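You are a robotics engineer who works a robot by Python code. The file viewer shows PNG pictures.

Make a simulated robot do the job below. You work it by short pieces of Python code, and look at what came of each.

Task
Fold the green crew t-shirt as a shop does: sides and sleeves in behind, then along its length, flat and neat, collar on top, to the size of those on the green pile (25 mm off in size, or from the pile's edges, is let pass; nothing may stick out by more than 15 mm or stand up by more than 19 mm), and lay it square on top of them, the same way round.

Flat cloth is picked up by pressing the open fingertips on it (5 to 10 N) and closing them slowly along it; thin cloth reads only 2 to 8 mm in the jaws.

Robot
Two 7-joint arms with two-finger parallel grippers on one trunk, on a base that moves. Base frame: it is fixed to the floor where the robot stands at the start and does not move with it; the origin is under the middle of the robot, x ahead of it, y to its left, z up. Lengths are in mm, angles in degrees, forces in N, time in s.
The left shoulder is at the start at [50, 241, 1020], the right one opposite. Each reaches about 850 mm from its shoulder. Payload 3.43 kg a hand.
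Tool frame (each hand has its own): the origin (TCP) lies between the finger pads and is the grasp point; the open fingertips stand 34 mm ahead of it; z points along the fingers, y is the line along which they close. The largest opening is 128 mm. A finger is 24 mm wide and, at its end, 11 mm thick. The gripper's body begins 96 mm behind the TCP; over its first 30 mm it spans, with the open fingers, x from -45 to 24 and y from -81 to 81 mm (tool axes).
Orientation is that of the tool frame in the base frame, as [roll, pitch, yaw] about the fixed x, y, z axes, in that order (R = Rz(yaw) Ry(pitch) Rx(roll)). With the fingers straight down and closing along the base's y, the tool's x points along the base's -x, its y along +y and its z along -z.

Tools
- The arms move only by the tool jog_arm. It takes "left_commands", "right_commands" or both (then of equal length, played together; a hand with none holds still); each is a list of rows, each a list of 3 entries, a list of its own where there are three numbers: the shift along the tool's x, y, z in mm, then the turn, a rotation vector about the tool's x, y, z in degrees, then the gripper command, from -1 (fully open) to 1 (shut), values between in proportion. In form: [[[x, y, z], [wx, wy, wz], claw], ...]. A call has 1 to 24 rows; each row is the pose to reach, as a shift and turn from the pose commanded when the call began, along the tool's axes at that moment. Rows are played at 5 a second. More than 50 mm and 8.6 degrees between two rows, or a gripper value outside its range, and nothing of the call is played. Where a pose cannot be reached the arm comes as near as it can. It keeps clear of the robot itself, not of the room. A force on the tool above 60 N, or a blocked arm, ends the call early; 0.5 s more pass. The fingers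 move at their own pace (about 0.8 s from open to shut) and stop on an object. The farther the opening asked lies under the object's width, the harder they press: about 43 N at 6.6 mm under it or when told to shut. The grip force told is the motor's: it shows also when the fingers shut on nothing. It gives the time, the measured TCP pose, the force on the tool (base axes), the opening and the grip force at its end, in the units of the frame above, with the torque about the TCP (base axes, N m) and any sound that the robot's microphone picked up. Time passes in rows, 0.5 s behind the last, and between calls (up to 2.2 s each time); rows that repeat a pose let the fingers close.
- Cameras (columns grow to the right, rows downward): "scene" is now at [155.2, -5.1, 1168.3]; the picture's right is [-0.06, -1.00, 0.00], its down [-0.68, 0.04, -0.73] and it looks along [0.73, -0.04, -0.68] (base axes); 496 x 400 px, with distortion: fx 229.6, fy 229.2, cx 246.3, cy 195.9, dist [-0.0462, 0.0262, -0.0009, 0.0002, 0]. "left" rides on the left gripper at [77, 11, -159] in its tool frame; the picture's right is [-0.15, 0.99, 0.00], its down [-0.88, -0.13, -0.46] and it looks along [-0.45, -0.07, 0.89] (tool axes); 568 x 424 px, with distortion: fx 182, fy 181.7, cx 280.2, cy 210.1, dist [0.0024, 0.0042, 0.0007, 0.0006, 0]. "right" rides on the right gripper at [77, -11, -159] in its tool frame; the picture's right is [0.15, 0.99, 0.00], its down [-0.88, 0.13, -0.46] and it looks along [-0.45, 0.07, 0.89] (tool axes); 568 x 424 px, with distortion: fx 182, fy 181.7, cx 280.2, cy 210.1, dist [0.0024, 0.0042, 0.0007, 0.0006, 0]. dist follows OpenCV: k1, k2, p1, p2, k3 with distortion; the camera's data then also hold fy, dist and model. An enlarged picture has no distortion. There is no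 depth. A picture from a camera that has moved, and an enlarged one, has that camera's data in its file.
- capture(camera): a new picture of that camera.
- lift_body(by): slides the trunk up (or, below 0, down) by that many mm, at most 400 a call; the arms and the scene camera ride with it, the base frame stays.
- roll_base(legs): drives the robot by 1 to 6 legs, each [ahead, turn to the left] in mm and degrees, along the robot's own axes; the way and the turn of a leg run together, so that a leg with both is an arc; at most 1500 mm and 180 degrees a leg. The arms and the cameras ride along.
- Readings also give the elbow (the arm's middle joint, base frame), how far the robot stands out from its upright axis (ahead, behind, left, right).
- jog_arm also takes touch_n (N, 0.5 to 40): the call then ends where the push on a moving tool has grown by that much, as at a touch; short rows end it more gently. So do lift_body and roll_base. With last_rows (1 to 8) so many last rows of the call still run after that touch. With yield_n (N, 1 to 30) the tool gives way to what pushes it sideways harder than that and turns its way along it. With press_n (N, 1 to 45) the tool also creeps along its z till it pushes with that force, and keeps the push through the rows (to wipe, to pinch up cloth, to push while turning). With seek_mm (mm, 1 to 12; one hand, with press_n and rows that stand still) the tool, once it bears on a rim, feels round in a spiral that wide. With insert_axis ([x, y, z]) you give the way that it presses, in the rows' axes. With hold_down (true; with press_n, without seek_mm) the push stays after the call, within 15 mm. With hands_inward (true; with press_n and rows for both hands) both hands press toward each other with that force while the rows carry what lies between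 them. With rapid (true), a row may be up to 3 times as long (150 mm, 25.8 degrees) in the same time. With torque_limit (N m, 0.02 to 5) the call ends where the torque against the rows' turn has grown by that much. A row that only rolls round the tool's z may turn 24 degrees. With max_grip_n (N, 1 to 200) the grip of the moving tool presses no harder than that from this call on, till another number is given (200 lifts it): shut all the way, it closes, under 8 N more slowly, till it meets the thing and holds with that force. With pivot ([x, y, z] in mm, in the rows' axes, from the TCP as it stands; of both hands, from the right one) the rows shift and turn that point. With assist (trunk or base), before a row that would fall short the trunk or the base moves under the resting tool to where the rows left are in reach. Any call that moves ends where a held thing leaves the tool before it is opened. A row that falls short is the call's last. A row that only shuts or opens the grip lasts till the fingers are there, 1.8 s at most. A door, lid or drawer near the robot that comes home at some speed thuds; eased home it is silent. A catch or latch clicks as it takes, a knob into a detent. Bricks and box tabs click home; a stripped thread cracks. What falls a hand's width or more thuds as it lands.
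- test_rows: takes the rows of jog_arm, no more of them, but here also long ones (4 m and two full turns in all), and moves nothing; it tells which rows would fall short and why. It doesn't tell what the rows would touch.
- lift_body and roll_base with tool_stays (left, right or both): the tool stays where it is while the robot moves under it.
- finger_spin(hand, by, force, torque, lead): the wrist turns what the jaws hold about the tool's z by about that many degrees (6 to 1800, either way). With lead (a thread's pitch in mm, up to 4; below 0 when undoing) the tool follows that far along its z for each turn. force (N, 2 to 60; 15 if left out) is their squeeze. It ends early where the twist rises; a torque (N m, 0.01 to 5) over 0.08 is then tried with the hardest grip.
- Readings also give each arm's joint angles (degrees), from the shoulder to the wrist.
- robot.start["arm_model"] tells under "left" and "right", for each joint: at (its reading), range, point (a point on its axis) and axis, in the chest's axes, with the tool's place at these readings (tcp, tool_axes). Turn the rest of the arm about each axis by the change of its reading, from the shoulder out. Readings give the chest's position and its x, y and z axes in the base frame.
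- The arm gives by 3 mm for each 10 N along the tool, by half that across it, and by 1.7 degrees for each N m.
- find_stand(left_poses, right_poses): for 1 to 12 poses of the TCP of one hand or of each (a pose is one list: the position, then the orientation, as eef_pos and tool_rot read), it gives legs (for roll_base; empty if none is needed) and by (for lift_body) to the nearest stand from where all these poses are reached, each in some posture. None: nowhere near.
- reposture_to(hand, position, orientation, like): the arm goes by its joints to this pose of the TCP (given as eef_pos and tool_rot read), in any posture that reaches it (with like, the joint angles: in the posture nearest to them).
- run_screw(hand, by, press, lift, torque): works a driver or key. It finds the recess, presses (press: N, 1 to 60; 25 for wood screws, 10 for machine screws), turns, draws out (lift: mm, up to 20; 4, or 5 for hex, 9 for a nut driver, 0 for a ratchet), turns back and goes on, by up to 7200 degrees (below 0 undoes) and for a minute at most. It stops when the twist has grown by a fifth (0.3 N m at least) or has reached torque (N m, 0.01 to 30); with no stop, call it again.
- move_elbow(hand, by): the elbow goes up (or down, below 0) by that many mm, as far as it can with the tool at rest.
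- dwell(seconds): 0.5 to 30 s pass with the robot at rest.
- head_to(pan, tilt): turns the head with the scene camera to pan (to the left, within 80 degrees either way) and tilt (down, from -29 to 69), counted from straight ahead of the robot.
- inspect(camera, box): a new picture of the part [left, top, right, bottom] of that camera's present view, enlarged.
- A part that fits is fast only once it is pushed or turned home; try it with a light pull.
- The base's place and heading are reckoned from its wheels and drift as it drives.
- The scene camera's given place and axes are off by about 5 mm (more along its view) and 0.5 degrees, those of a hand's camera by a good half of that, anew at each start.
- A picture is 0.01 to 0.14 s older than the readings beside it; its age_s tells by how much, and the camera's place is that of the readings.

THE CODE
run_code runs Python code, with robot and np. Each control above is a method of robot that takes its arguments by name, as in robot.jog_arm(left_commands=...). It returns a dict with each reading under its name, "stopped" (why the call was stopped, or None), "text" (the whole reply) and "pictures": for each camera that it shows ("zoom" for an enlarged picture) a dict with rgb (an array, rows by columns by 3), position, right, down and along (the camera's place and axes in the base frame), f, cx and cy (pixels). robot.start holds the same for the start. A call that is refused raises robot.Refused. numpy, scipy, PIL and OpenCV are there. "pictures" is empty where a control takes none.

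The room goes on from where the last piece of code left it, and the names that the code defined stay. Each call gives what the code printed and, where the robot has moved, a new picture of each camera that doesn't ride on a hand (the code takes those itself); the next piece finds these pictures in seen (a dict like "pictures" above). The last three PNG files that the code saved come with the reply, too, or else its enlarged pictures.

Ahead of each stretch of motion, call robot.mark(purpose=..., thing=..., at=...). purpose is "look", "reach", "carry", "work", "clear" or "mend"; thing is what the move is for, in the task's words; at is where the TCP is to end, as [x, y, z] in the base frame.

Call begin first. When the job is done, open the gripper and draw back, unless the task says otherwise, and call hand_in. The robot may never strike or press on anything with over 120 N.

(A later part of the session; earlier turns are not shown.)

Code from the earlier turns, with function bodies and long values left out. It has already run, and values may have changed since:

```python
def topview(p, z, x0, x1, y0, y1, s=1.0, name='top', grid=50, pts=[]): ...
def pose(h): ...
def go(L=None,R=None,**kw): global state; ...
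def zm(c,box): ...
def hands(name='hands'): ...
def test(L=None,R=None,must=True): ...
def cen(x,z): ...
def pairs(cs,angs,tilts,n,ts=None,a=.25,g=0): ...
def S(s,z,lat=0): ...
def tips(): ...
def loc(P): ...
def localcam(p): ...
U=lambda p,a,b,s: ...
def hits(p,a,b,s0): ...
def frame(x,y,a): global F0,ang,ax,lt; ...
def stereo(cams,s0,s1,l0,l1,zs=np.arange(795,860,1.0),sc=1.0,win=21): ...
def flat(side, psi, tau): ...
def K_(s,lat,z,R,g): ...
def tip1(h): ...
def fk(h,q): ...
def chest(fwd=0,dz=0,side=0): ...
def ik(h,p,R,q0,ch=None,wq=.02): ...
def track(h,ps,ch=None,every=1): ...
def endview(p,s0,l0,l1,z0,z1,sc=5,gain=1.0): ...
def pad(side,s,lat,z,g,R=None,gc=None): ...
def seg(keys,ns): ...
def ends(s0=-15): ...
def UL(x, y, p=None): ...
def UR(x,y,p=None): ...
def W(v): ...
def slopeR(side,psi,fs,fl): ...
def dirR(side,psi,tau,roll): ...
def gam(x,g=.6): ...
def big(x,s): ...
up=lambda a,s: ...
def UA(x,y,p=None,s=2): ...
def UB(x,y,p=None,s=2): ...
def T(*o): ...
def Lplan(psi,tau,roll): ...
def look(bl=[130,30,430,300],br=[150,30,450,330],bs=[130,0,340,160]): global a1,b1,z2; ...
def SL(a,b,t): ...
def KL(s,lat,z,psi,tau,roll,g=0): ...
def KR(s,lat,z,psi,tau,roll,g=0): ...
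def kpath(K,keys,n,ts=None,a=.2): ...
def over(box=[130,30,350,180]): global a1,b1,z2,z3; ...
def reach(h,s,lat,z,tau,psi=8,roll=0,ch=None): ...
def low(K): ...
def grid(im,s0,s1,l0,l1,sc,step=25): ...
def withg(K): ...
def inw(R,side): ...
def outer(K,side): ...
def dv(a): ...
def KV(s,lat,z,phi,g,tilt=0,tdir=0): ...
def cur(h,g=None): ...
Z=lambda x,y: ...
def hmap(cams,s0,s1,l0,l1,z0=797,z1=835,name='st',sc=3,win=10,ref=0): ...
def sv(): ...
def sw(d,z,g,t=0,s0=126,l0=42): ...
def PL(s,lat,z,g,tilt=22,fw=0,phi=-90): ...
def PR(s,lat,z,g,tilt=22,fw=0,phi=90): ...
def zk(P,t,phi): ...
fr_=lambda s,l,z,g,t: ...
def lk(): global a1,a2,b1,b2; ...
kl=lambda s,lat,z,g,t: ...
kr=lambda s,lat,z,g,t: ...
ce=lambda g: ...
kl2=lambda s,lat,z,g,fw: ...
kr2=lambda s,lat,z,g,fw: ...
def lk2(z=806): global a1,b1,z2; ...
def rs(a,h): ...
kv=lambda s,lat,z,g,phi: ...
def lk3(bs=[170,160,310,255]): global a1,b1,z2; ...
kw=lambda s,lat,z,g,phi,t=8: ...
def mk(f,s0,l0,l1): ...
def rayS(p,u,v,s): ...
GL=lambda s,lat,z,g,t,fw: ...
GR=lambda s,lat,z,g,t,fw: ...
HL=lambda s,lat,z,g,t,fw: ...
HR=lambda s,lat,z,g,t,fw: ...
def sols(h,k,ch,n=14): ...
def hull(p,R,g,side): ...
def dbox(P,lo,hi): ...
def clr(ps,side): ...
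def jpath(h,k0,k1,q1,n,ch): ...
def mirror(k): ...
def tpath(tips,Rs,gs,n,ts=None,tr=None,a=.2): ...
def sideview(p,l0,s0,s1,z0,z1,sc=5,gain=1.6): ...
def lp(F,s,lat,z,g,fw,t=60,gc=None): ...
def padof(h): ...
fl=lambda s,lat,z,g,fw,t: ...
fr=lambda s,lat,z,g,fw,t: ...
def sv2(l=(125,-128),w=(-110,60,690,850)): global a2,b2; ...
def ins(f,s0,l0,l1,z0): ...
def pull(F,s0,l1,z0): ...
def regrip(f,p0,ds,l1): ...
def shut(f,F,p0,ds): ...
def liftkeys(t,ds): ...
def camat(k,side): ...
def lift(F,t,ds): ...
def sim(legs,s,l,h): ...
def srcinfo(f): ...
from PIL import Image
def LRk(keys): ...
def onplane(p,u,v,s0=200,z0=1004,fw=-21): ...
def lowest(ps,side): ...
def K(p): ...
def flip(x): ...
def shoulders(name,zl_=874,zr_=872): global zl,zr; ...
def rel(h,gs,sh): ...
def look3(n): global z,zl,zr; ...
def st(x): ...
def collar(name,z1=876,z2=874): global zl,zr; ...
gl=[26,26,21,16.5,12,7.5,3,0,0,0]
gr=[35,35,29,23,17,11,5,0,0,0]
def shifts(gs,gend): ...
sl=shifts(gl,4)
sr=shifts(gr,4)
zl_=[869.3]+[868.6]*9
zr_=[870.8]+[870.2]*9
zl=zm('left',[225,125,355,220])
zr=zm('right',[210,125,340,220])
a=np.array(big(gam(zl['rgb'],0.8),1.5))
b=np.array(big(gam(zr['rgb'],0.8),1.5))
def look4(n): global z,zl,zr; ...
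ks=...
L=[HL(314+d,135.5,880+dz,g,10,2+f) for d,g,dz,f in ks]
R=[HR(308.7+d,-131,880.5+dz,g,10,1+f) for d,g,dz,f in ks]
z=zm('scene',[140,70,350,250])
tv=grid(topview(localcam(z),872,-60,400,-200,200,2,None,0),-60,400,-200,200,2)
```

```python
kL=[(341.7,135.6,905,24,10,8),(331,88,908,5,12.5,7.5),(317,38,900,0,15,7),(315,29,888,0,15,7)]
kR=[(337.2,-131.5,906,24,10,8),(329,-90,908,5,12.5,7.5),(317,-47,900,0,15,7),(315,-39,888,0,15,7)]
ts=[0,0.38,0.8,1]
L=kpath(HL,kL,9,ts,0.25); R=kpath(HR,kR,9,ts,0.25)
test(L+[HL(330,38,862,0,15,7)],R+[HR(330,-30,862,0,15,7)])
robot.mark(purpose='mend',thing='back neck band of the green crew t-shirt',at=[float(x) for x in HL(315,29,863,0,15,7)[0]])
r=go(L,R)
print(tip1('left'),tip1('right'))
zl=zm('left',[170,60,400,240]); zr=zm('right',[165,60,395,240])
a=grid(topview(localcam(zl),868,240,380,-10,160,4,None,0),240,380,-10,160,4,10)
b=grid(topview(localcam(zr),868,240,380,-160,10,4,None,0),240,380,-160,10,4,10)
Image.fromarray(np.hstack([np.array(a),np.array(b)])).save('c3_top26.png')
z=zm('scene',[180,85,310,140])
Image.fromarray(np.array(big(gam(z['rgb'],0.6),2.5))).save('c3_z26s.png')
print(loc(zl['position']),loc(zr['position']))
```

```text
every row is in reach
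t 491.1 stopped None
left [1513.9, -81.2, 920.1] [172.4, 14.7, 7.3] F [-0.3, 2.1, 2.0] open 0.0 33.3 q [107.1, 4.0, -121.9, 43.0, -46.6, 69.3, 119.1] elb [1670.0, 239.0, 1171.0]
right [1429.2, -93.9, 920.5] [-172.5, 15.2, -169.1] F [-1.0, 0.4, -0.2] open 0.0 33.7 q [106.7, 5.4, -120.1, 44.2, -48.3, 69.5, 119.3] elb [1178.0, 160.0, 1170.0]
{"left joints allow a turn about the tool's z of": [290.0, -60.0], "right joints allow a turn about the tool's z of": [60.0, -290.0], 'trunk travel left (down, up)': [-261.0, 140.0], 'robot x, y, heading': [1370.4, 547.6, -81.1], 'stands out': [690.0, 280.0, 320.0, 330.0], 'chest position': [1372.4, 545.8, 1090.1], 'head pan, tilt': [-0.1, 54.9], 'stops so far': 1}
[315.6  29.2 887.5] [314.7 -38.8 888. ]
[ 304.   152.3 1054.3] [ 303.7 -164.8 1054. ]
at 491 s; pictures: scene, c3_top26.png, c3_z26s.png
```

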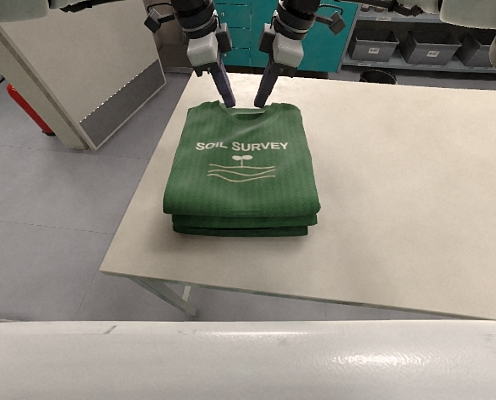

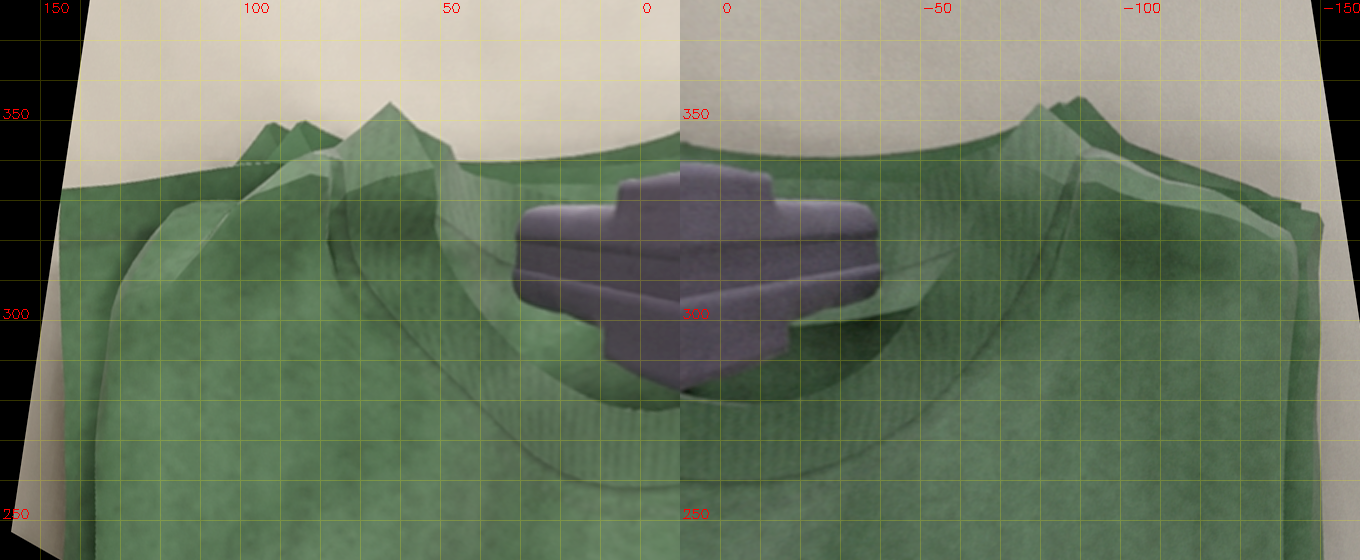

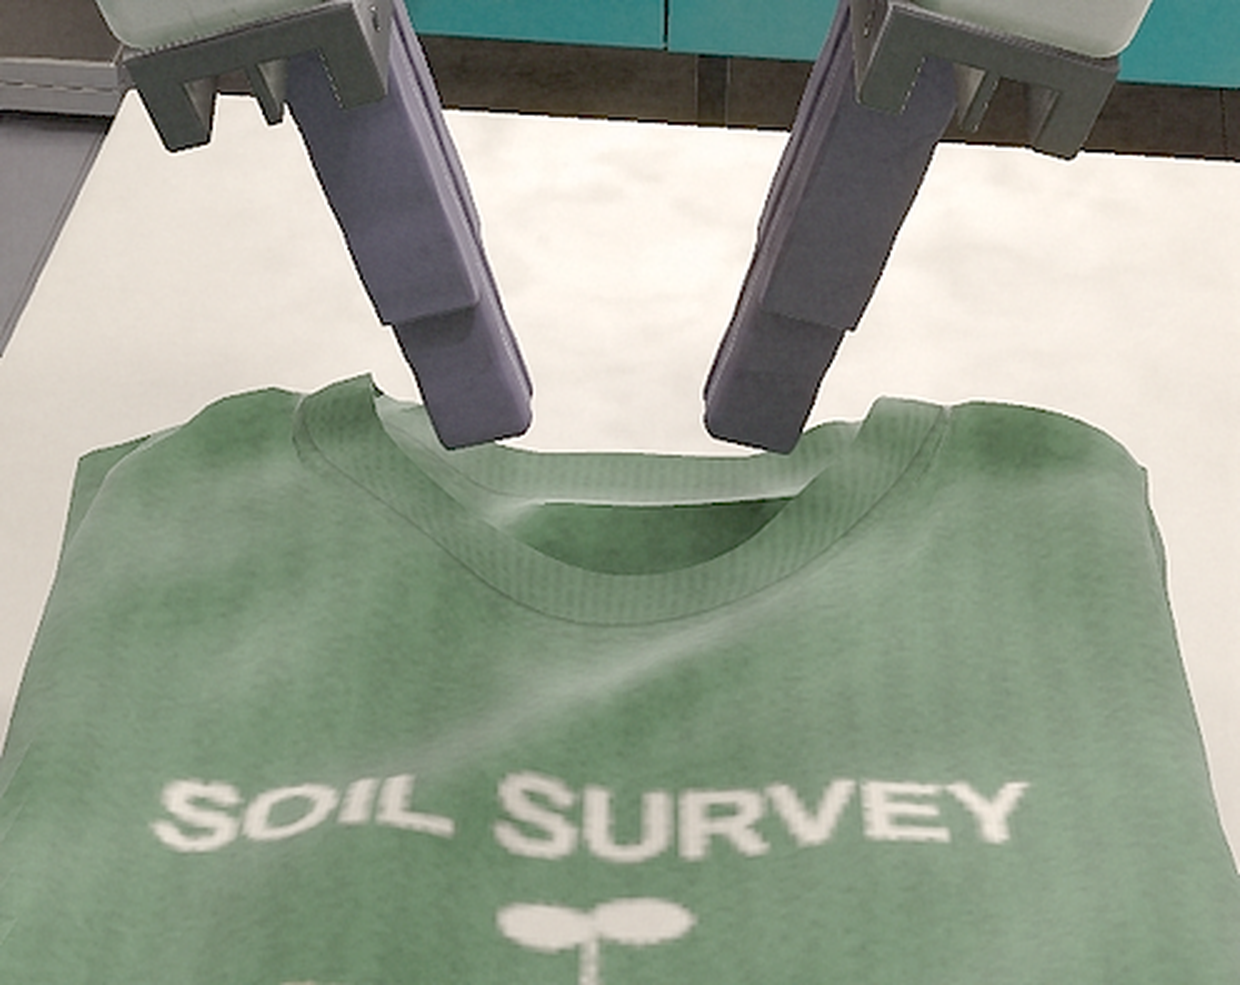

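```python
zs_=[882,875,869,865]
L=[HL(316,29,z,0,15,7) for z in zs_]; R=[HR(315.5,-39,z,0,15,7) for z in zs_]
r=go(L,R)
print(tip1('left'),tip1('right'))
def relv(h,ds,dl,fs,g=0):
    p,Rr=pose(h)[:2]
    d=S(ds,0,dl)-S(0,0,0)
    return [(p+d*f,Rr,g) for f in fs]
fs=[0,0,0,0.08,0.25,0.45,0.65,0.85,1,1]
L=relv('left',13,14,fs); R=relv('right',13,12,fs)
robot.mark(purpose='mend',thing='back neck band of the green crew t-shirt, drawn flat',at=[float(x) for x in L[-1][0]])
r=go(L,R,press_n=5)
print(tip1('left'),tip1('right'))
def look5(n):
    global zl,zr,z
    zl=zm('left',[160,40,410,240]); zr=zm('right',[155,40,405,240])
    a=grid(topview(localcam(zl),868,240,380,-10,160,4,None,0),240,380,-10,160,4,10)
    b=grid(topview(localcam(zr),868,240,380,-160,10,4,None,0),240,380,-160,10,4,10)
    Image.fromarray(np.hstack([np.array(a),np.array(b)])).save('c3_top%d.png'%n)
    z=zm('scene',[180,85,310,140])
    Image.fromarray(np.array(big(gam(z['rgb'],0.6),2.5))).save('c3_z%ds.png'%n)
    z=zm('scene',[140,70,350,250])
    tv=grid(topview(localcam(z),872,-60,400,-200,200,2,None,0),-60,400,-200,200,2)
    Image.fromarray(np.array(tv)).save('c3_top%db.png'%n)
look5(27)
```

```text
t 492.4 stopped None
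left [1513.7, -81.5, 898.6] [172.8, 15.2, 7.0] F [0.0, 1.8, 3.2] open 0.0 33.1 q [104.7, 4.0, -121.9, 42.7, -46.9, 67.8, 118.0] elb [1671.0, 236.0, 1159.0]
right [1429.1, -95.5, 899.6] [-173.0, 14.7, -169.2] F [-0.5, 1.1, 3.3] open 0.0 32.6 q [104.4, 4.7, -120.5, 42.8, -48.8, 68.6, 118.7] elb [1182.0, 158.0, 1158.0]
{"left joints allow a turn about the tool's z of": [290.0, -60.0], "right joints allow a turn about the tool's z of": [60.0, -290.0], 'trunk travel left (down, up)': [-261.0, 140.0], 'robot x, y, heading': [1370.4, 547.6, -81.1], 'stands out': [700.0, 280.0, 320.0, 320.0], 'chest position': [1372.4, 546.2, 1090.1], 'head pan, tilt': [-0.1, 54.9], 'stops so far': 1}
[315.6  28.7 866. ] [316.  -39.4 867. ]
t 494.6 stopped None
left [1527.1, -91.0, 897.8] [173.0, 15.4, 7.0] F [-5.1, 3.5, 7.3] open 0.0 33.1 q [102.6, 3.0, -121.2, 36.2, -46.4, 70.5, 114.0] elb [1666.0, 233.0, 1148.0]
right [1441.7, -105.3, 898.9] [-173.1, 14.6, -169.2] F [-1.3, 2.1, 3.7] open 0.0 32.9 q [101.4, -0.7, -119.7, 31.7, -48.2, 72.4, 115.1] elb [1212.0, 160.0, 1141.0]
{"left joints allow a turn about the tool's z of": [290.0, -60.0], "right joints allow a turn about the tool's z of": [60.0, -290.0], 'trunk travel left (down, up)': [-261.0, 140.0], 'robot x, y, heading': [1370.4, 547.6, -81.1], 'stands out': [710.0, 280.0, 310.0, 300.0], 'chest position': [1372.0, 546.7, 1090.1], 'head pan, tilt': [-0.1, 54.9], 'stops so far': 1}
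[327.   40.3 865.3] [327.6 -28.6 866.2]
at 495 s; pictures: scene, c3_top27.png, c3_z27s.png, c3_top27b.png
```

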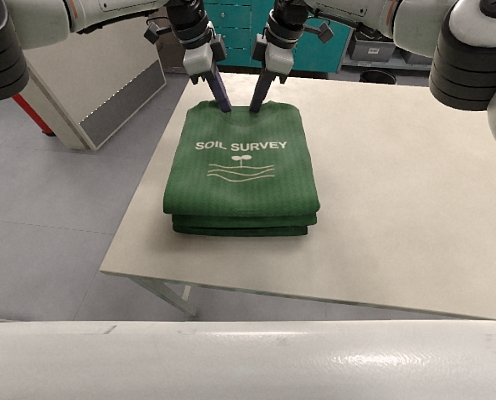

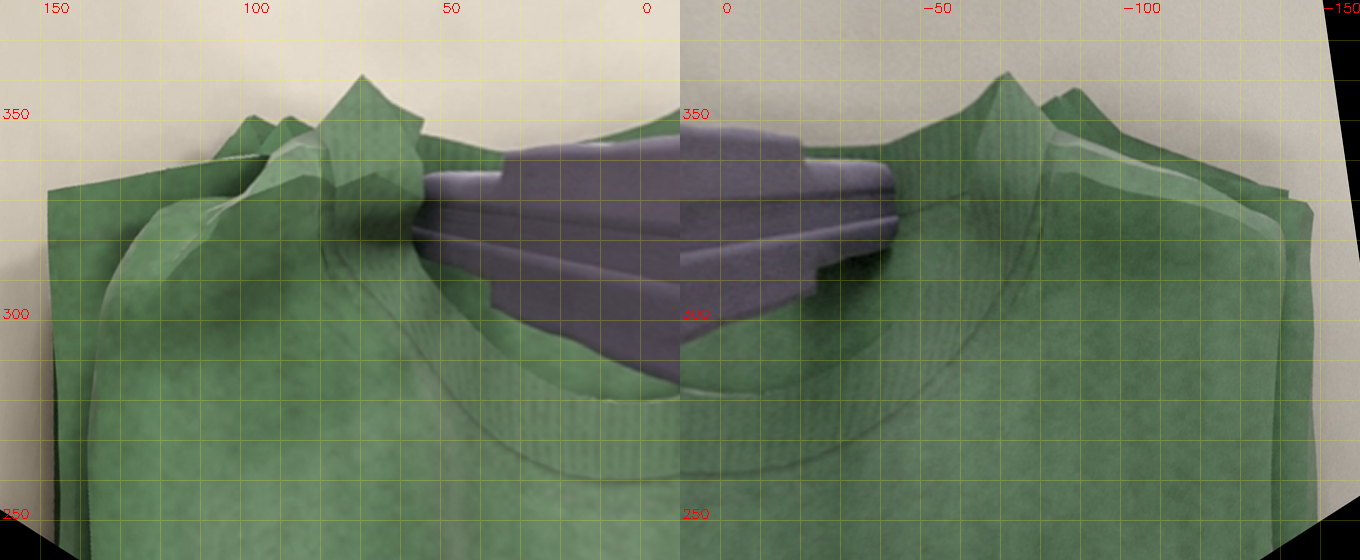

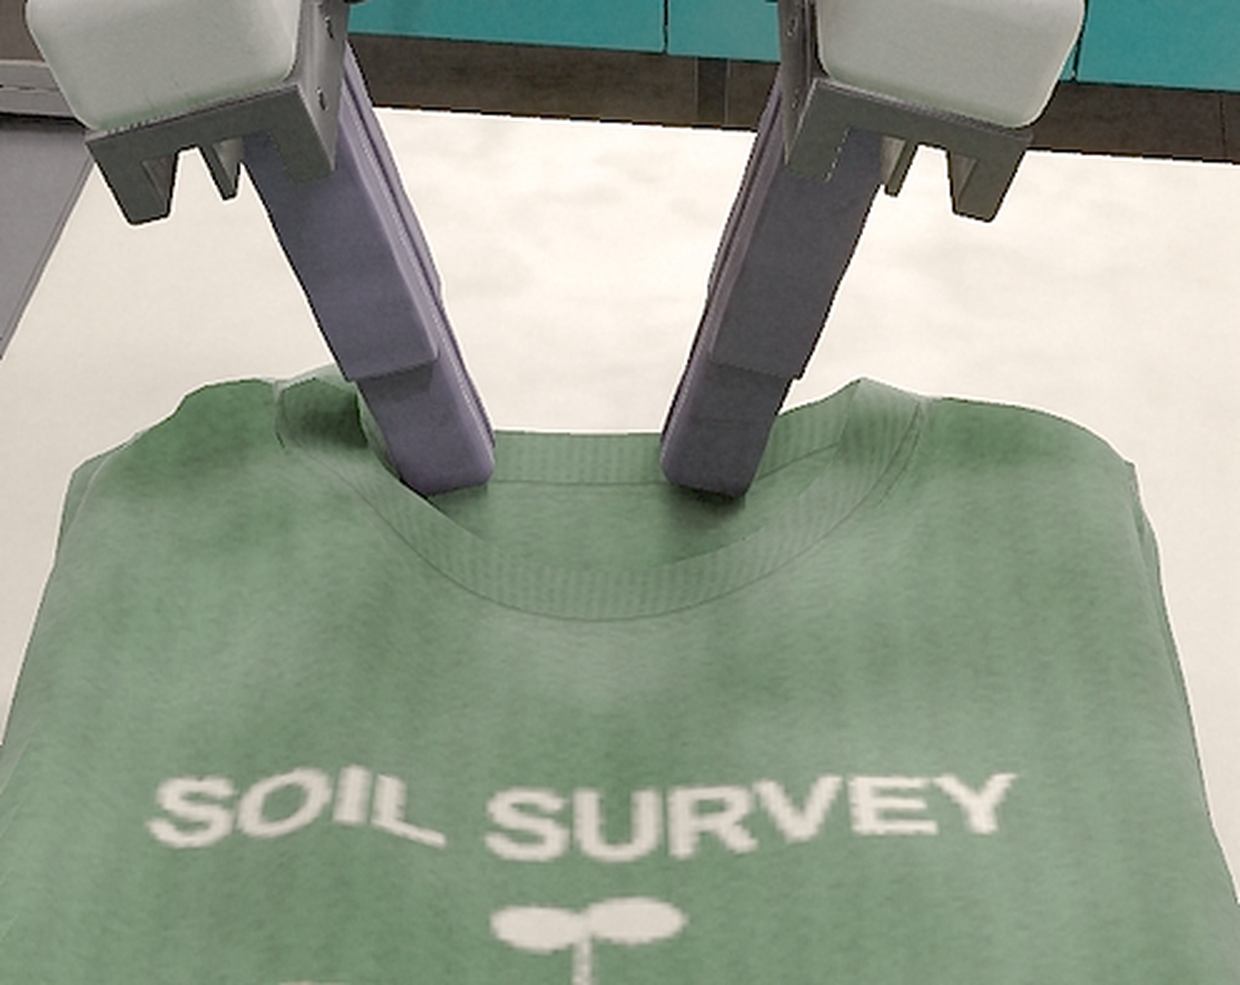

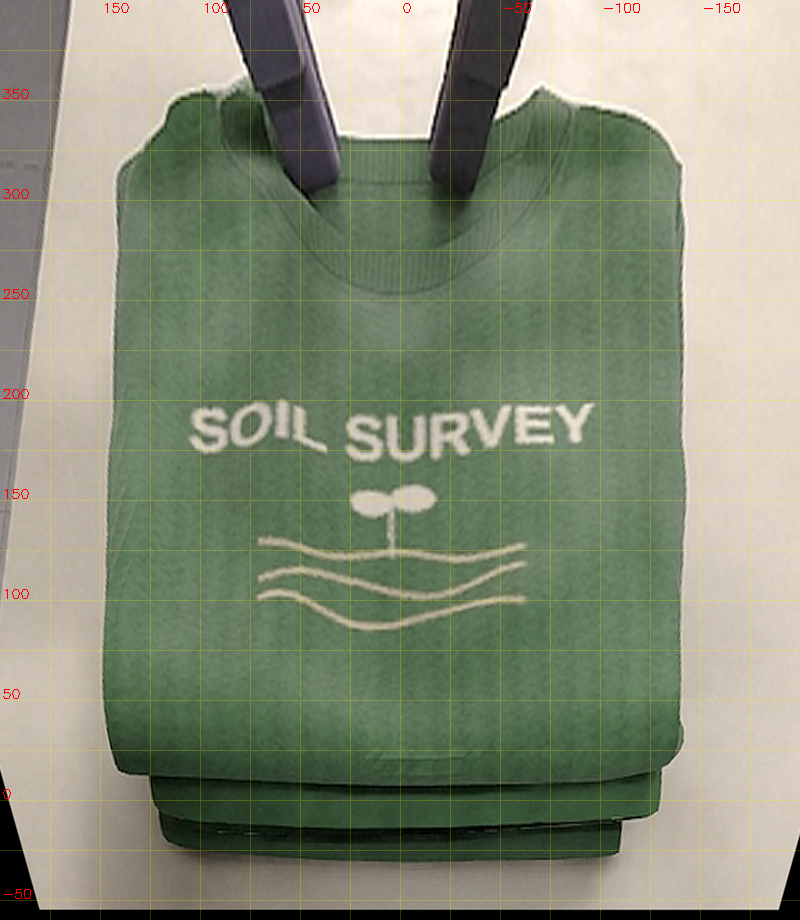

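```python
zl=zm('left',[255,45,345,150])
a=np.array(big(gam(zl['rgb'],0.8),2.2))
Image.fromarray(st(a)[::-1,::-1].copy()).save('c3_z28.png')
z=zm('scene',[182,92,232,132])
Image.fromarray(st(np.array(big(gam(z['rgb'],0.6),2)))).save('c3_z28s.png')
a=grid(topview(localcam(zl),872,270,370,60,160,8,None,0),270,370,60,160,8,10)
Image.fromarray(np.array(a)).save('c3_top28.png')
print(loc(zl['position']))
```

```text
[ 318.3  165.5 1030.5]
at 495 s; pictures: c3_z28.png, c3_z28s.png, c3_top28.png
```

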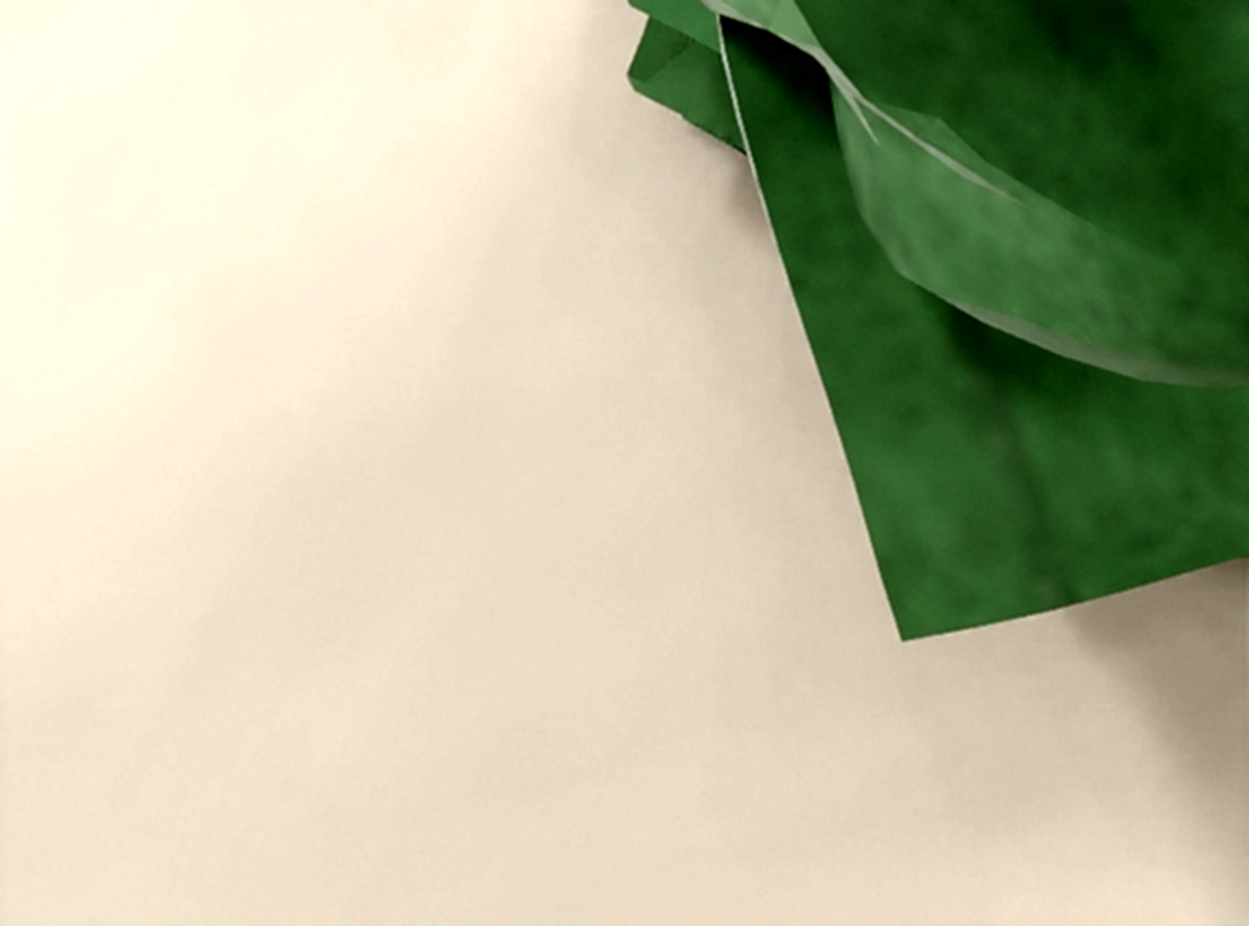

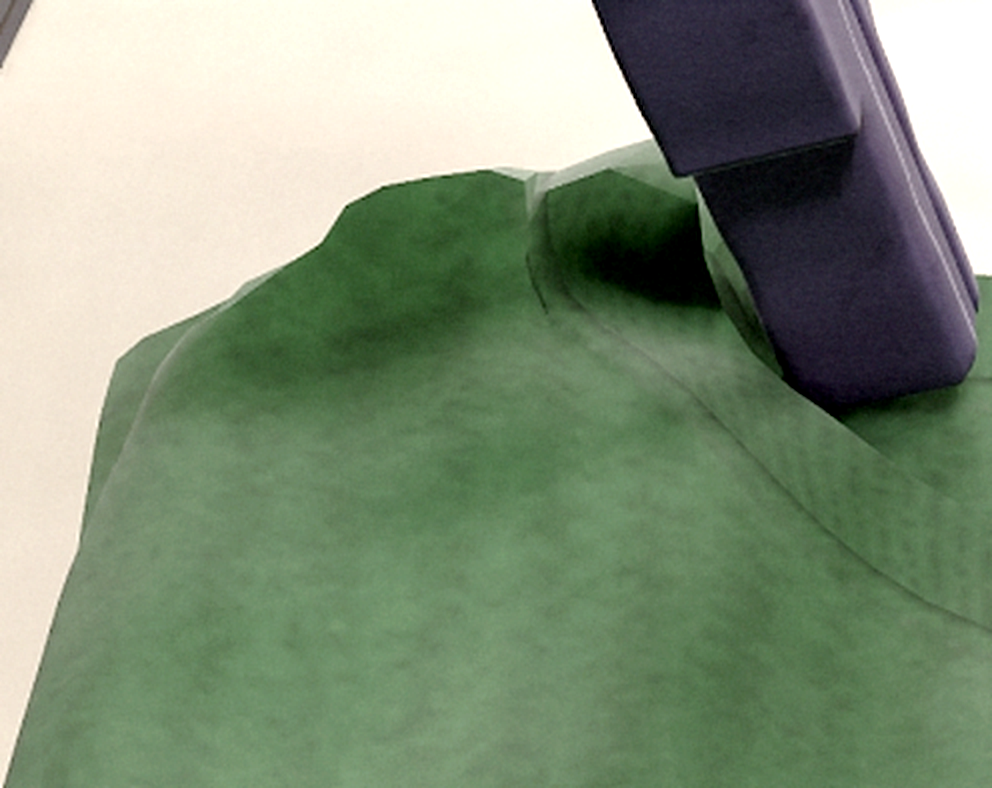

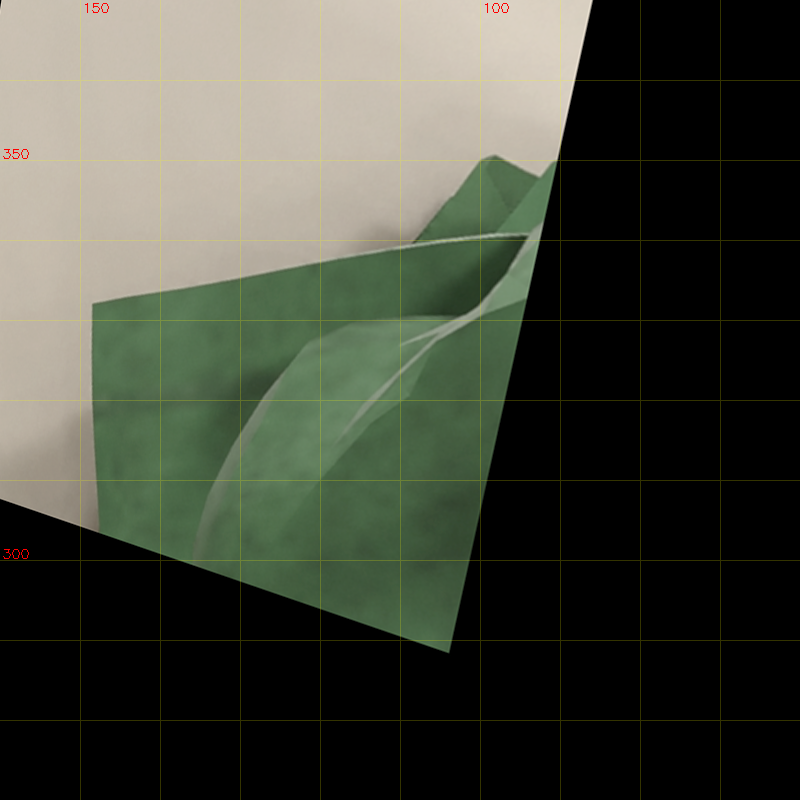

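```python
kL=[(327,40.3,865.3,0,15,7),(325,42,884,0,14.5,6),(312,68,897,0,12,3),(306,92,886,0,10,1),(310,106,875,0,10,1),(316,122,871,0,10,2),(319,130,870,0,10,2.5)]
ts=[0,0.13,0.3,0.46,0.64,0.87,1]
L=kpath(HL,kL,19,ts,0.1)
test(L,None)
robot.mark(purpose='mend',thing='bulge on the left shoulder of the green crew t-shirt',at=[float(x) for x in L[-1][0]])
r=go(L,None)
print(tip1('left'),tip1('right'))
collar('c3_top29',872,872)
z=zm('scene',[180,85,310,140])
Image.fromarray(np.array(big(gam(z['rgb'],0.6),2.5))).save('c3_z29s.png')
```

```text
every row is in reach
t 498.8 stopped None
left [1612.3, -72.9, 902.2] [177.6, 9.8, 9.0] F [-4.8, 3.3, 3.6] open 0.0 32.9 q [103.5, 8.4, -123.0, 34.7, -48.4, 78.9, 109.6] elb [1695.0, 240.0, 1152.0]
right [1444.0, -105.6, 899.1] [-173.0, 14.9, -169.2] F [2.3, 0.7, 2.5] open 0.0 33.7 q [101.4, -0.8, -119.6, 31.7, -48.1, 72.2, 115.2] elb [1212.0, 160.0, 1141.0]
{"left joints allow a turn about the tool's z of": [280.0, -60.0], 'trunk travel left (down, up)': [-261.0, 140.0], 'robot x, y, heading': [1370.4, 547.6, -81.1], 'stands out': [710.0, 280.0, 340.0, 300.0], 'chest position': [1372.3, 546.2, 1090.1], 'head pan, tilt': [-0.1, 54.9], 'stops so far': 1}
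[320.2 130.6 868.7] [328.3 -26.2 866.5]
at 499 s; pictures: scene, c3_top29.png, c3_z29s.png
```

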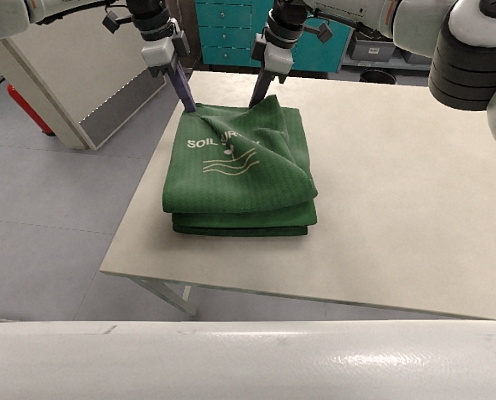

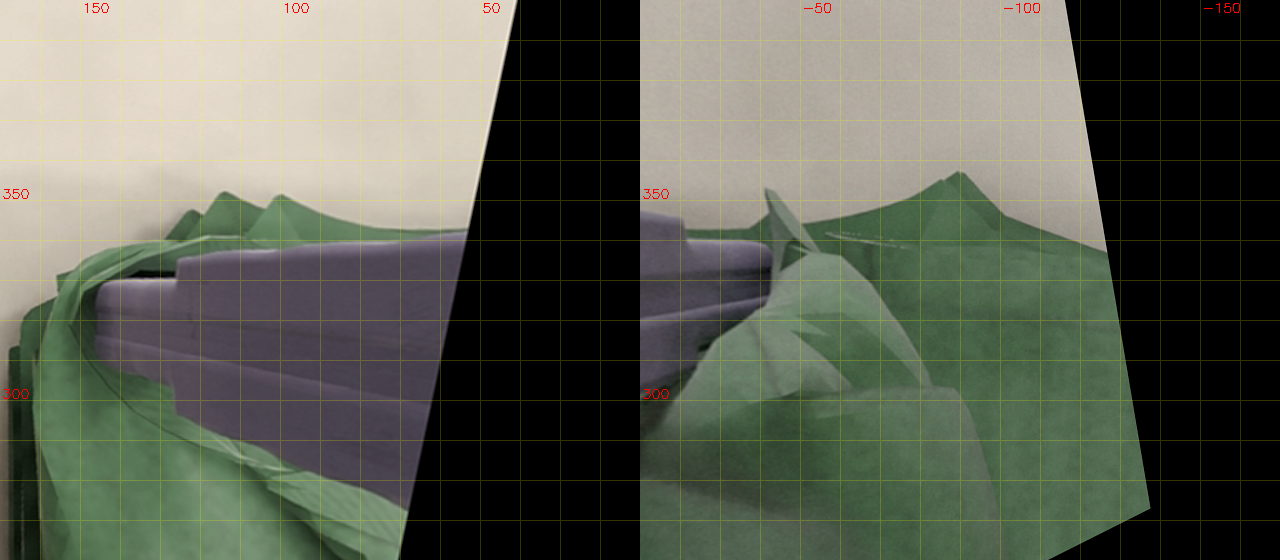

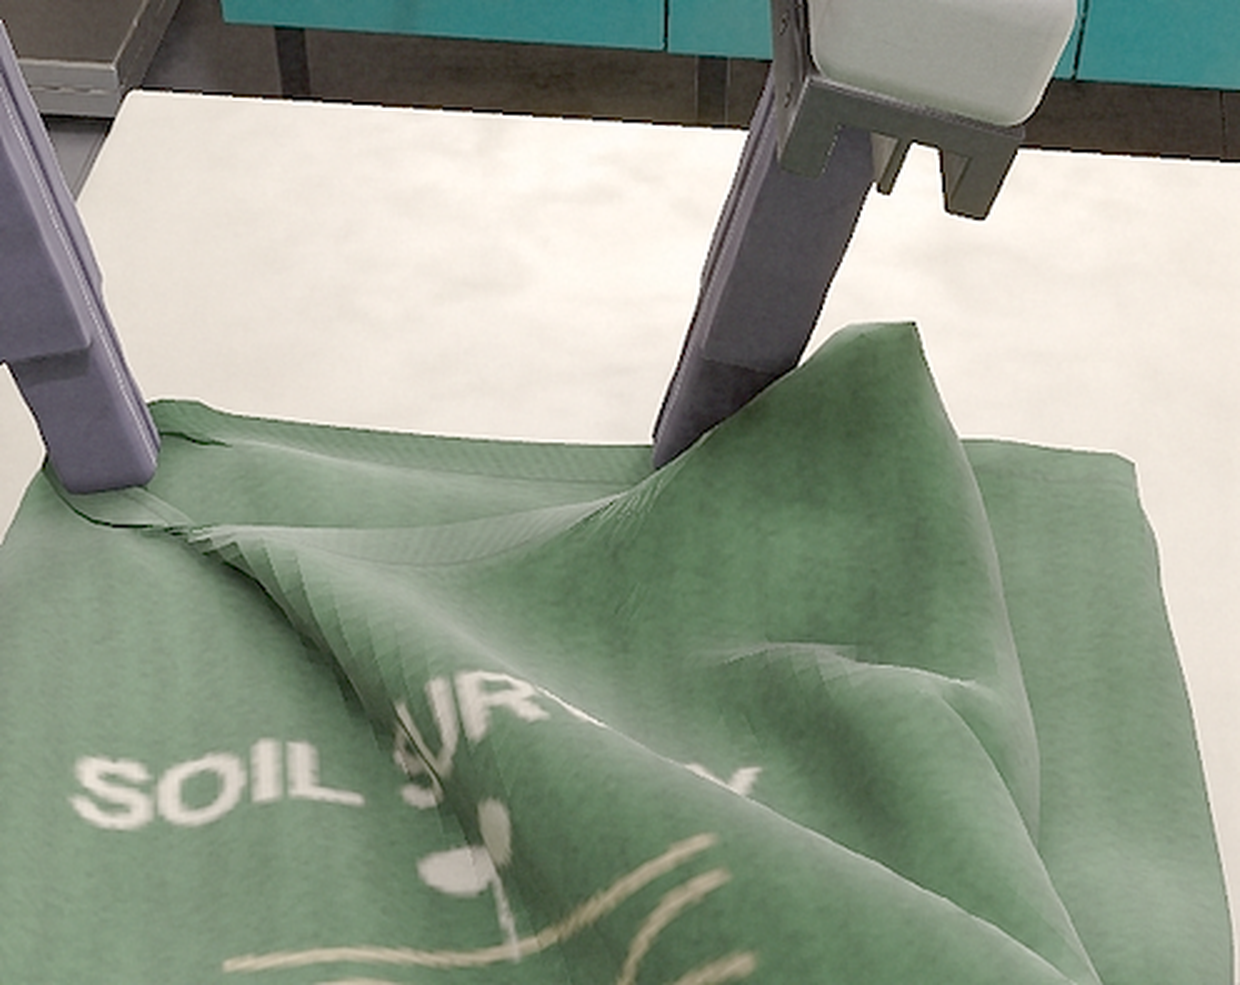

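```python
z=zm('scene',[140,70,350,250])
Image.fromarray(np.array(big(gam(z['rgb'],0.65),2.5))).save('c3_z30.png')
tv=grid(topview(localcam(z),872,-60,400,-200,200,2,None,0),-60,400,-200,200,2)
Image.fromarray(np.array(tv)).save('c3_top30b.png')
hands('c3_hands30')
```

```text
at 499 s; pictures: c3_z30.png, c3_top30b.png, c3_hands30.png
```

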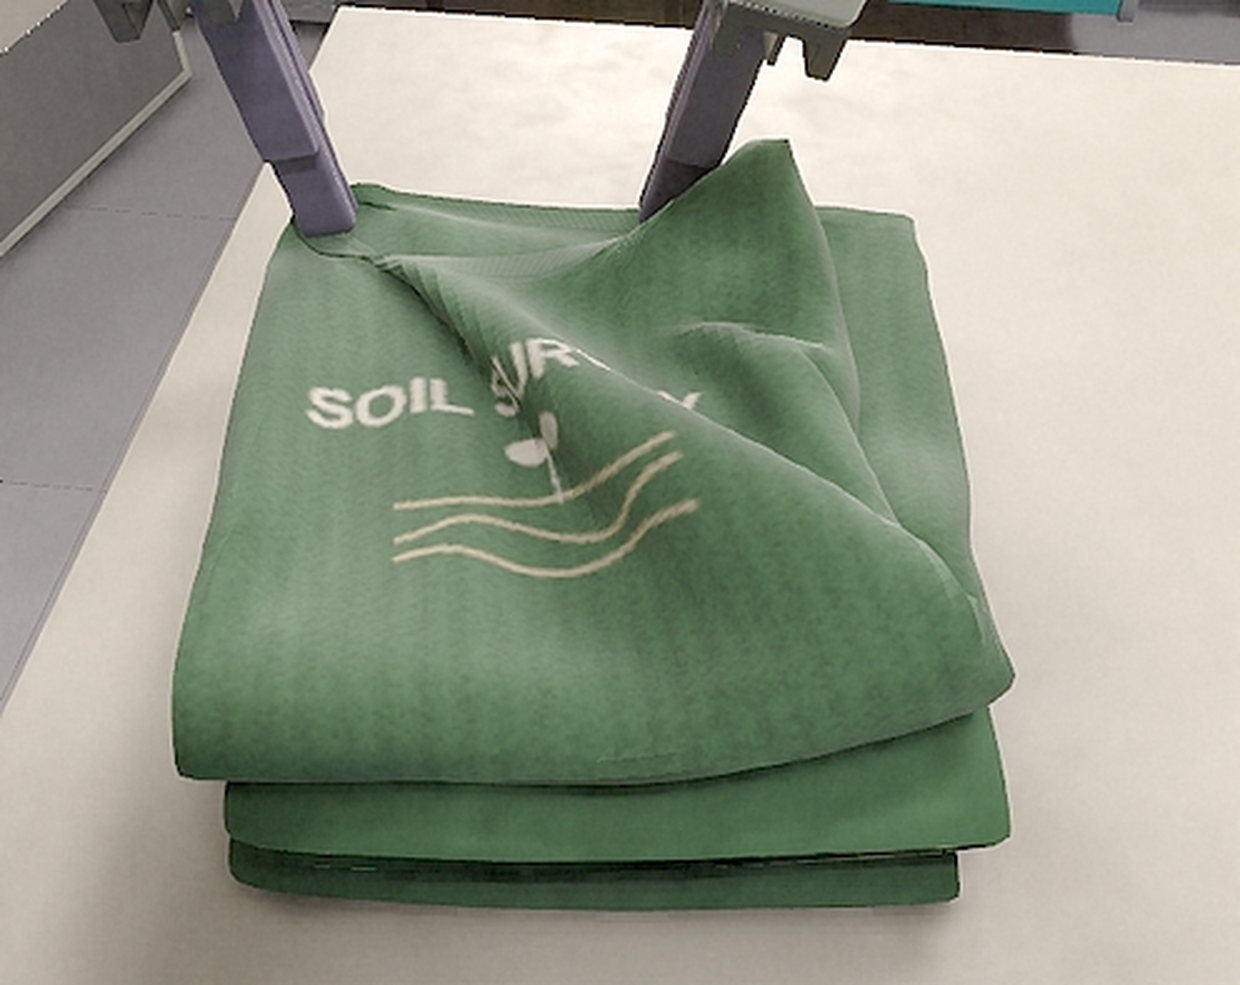

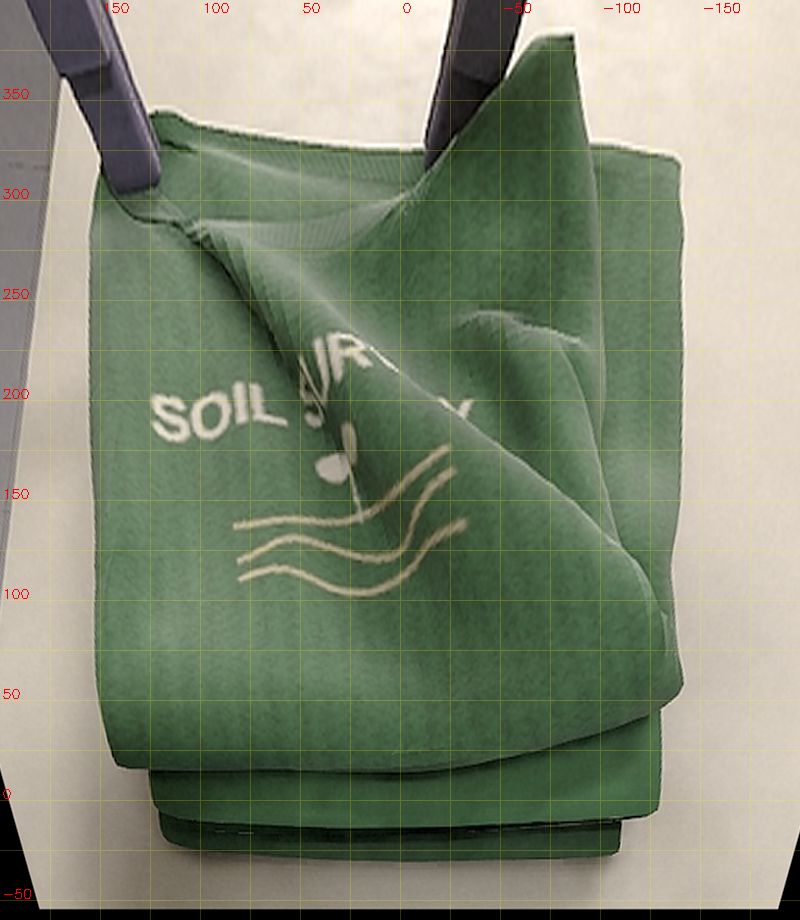

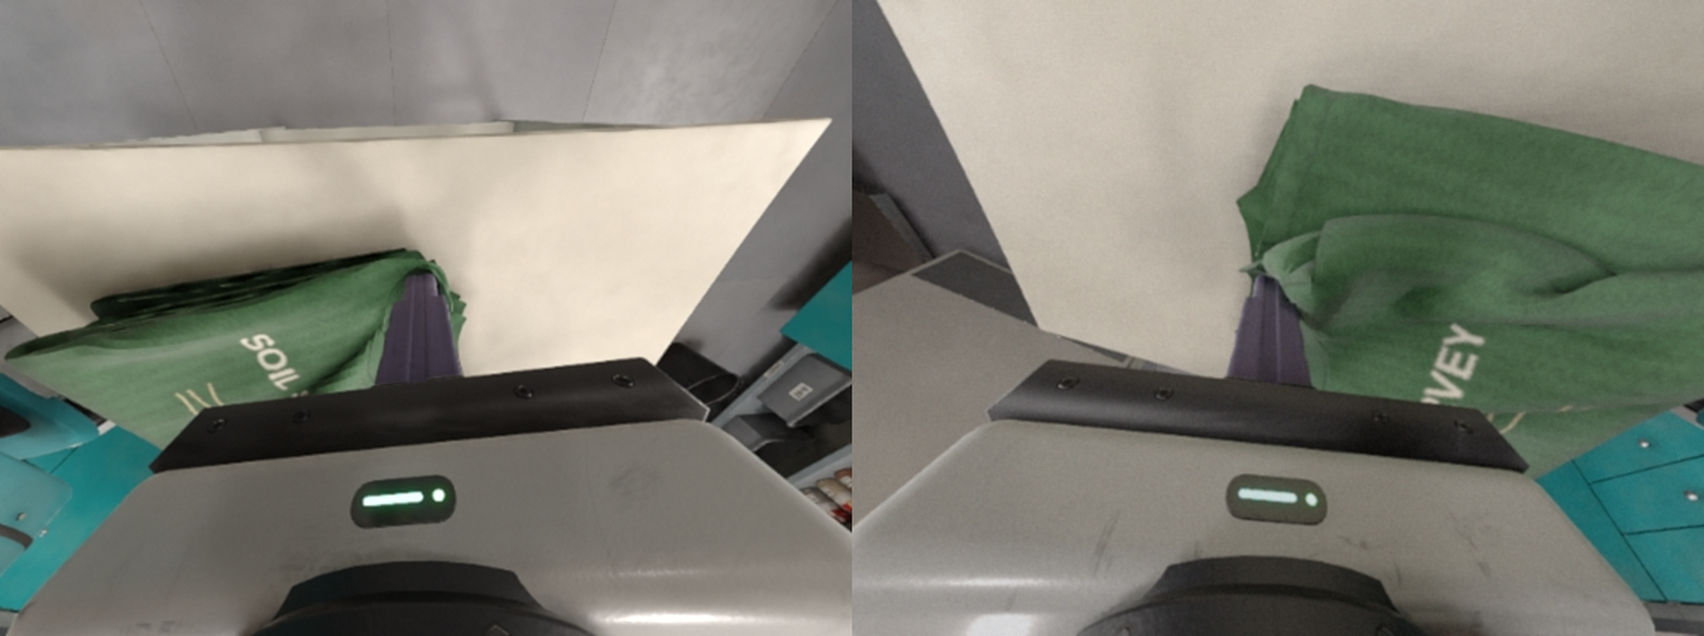

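```python
kL=[(320.2,130.6,868.7,0,10,2.5),(320,120,872,0,10,2.5),(320,95,876,0,10.5,3),(320,72,878,0,11,3.5)]
L=kpath(HL,kL,9,[0,0.25,0.62,1],0.2)
test(L,None)
robot.mark(purpose='mend',thing='neck opening of the green crew t-shirt, unhooked',at=[float(x) for x in L[-1][0]])
r=go(L,None)
print(tip1('left'),tip1('right'))
def look6(n):
    global z
    z=zm('scene',[140,70,350,250])
    Image.fromarray(np.array(big(gam(z['rgb'],0.65),2.3))).save('c3_z%d.png'%n)
    tv=grid(topview(localcam(z),872,-60,400,-200,200,2,None,0),-60,400,-200,200,2)
    Image.fromarray(np.array(tv)).save('c3_top%db.png'%n)
    a=zm('left',[90,60,430,290]); b=zm('right',[135,30,475,260])
    A=np.array(big(gam(a['rgb'],0.7),1.45)); B=np.array(big(gam(b['rgb'],0.7),1.45))
    Image.fromarray(np.hstack([A[::-1,::-1],B[::-1,::-1]])).save('c3_h%d.png'%n)
    return a,b
zl,zr=look6(31)
```

```text
every row is in reach
t 500.9 stopped None
left [1556.0, -81.2, 910.8] [176.5, 11.0, 8.2] F [-1.1, 1.5, 1.1] open 0.0 33.7 q [103.2, 2.3, -121.3, 31.5, -48.2, 78.7, 112.8] elb [1662.0, 233.0, 1151.0]
right [1443.4, -105.7, 899.0] [-173.0, 14.8, -169.2] F [0.6, 0.5, 2.8] open 0.0 33.8 q [101.4, -0.8, -119.6, 31.7, -48.2, 72.3, 115.2] elb [1212.0, 160.0, 1141.0]
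{"left joints allow a turn about the tool's z of": [290.0, -60.0], 'trunk travel left (down, up)': [-261.0, 140.0], 'robot x, y, heading': [1370.4, 547.6, -81.1], 'stands out': [710.0, 280.0, 310.0, 300.0], 'chest position': [1372.3, 546.1, 1090.1], 'head pan, tilt': [-0.1, 54.9], 'stops so far': 1}
[320.   73.  877.5] [328.3 -26.9 866.4]
at 501 s; pictures: scene, c3_z31.png, c3_top31b.png, c3_h31.png
```

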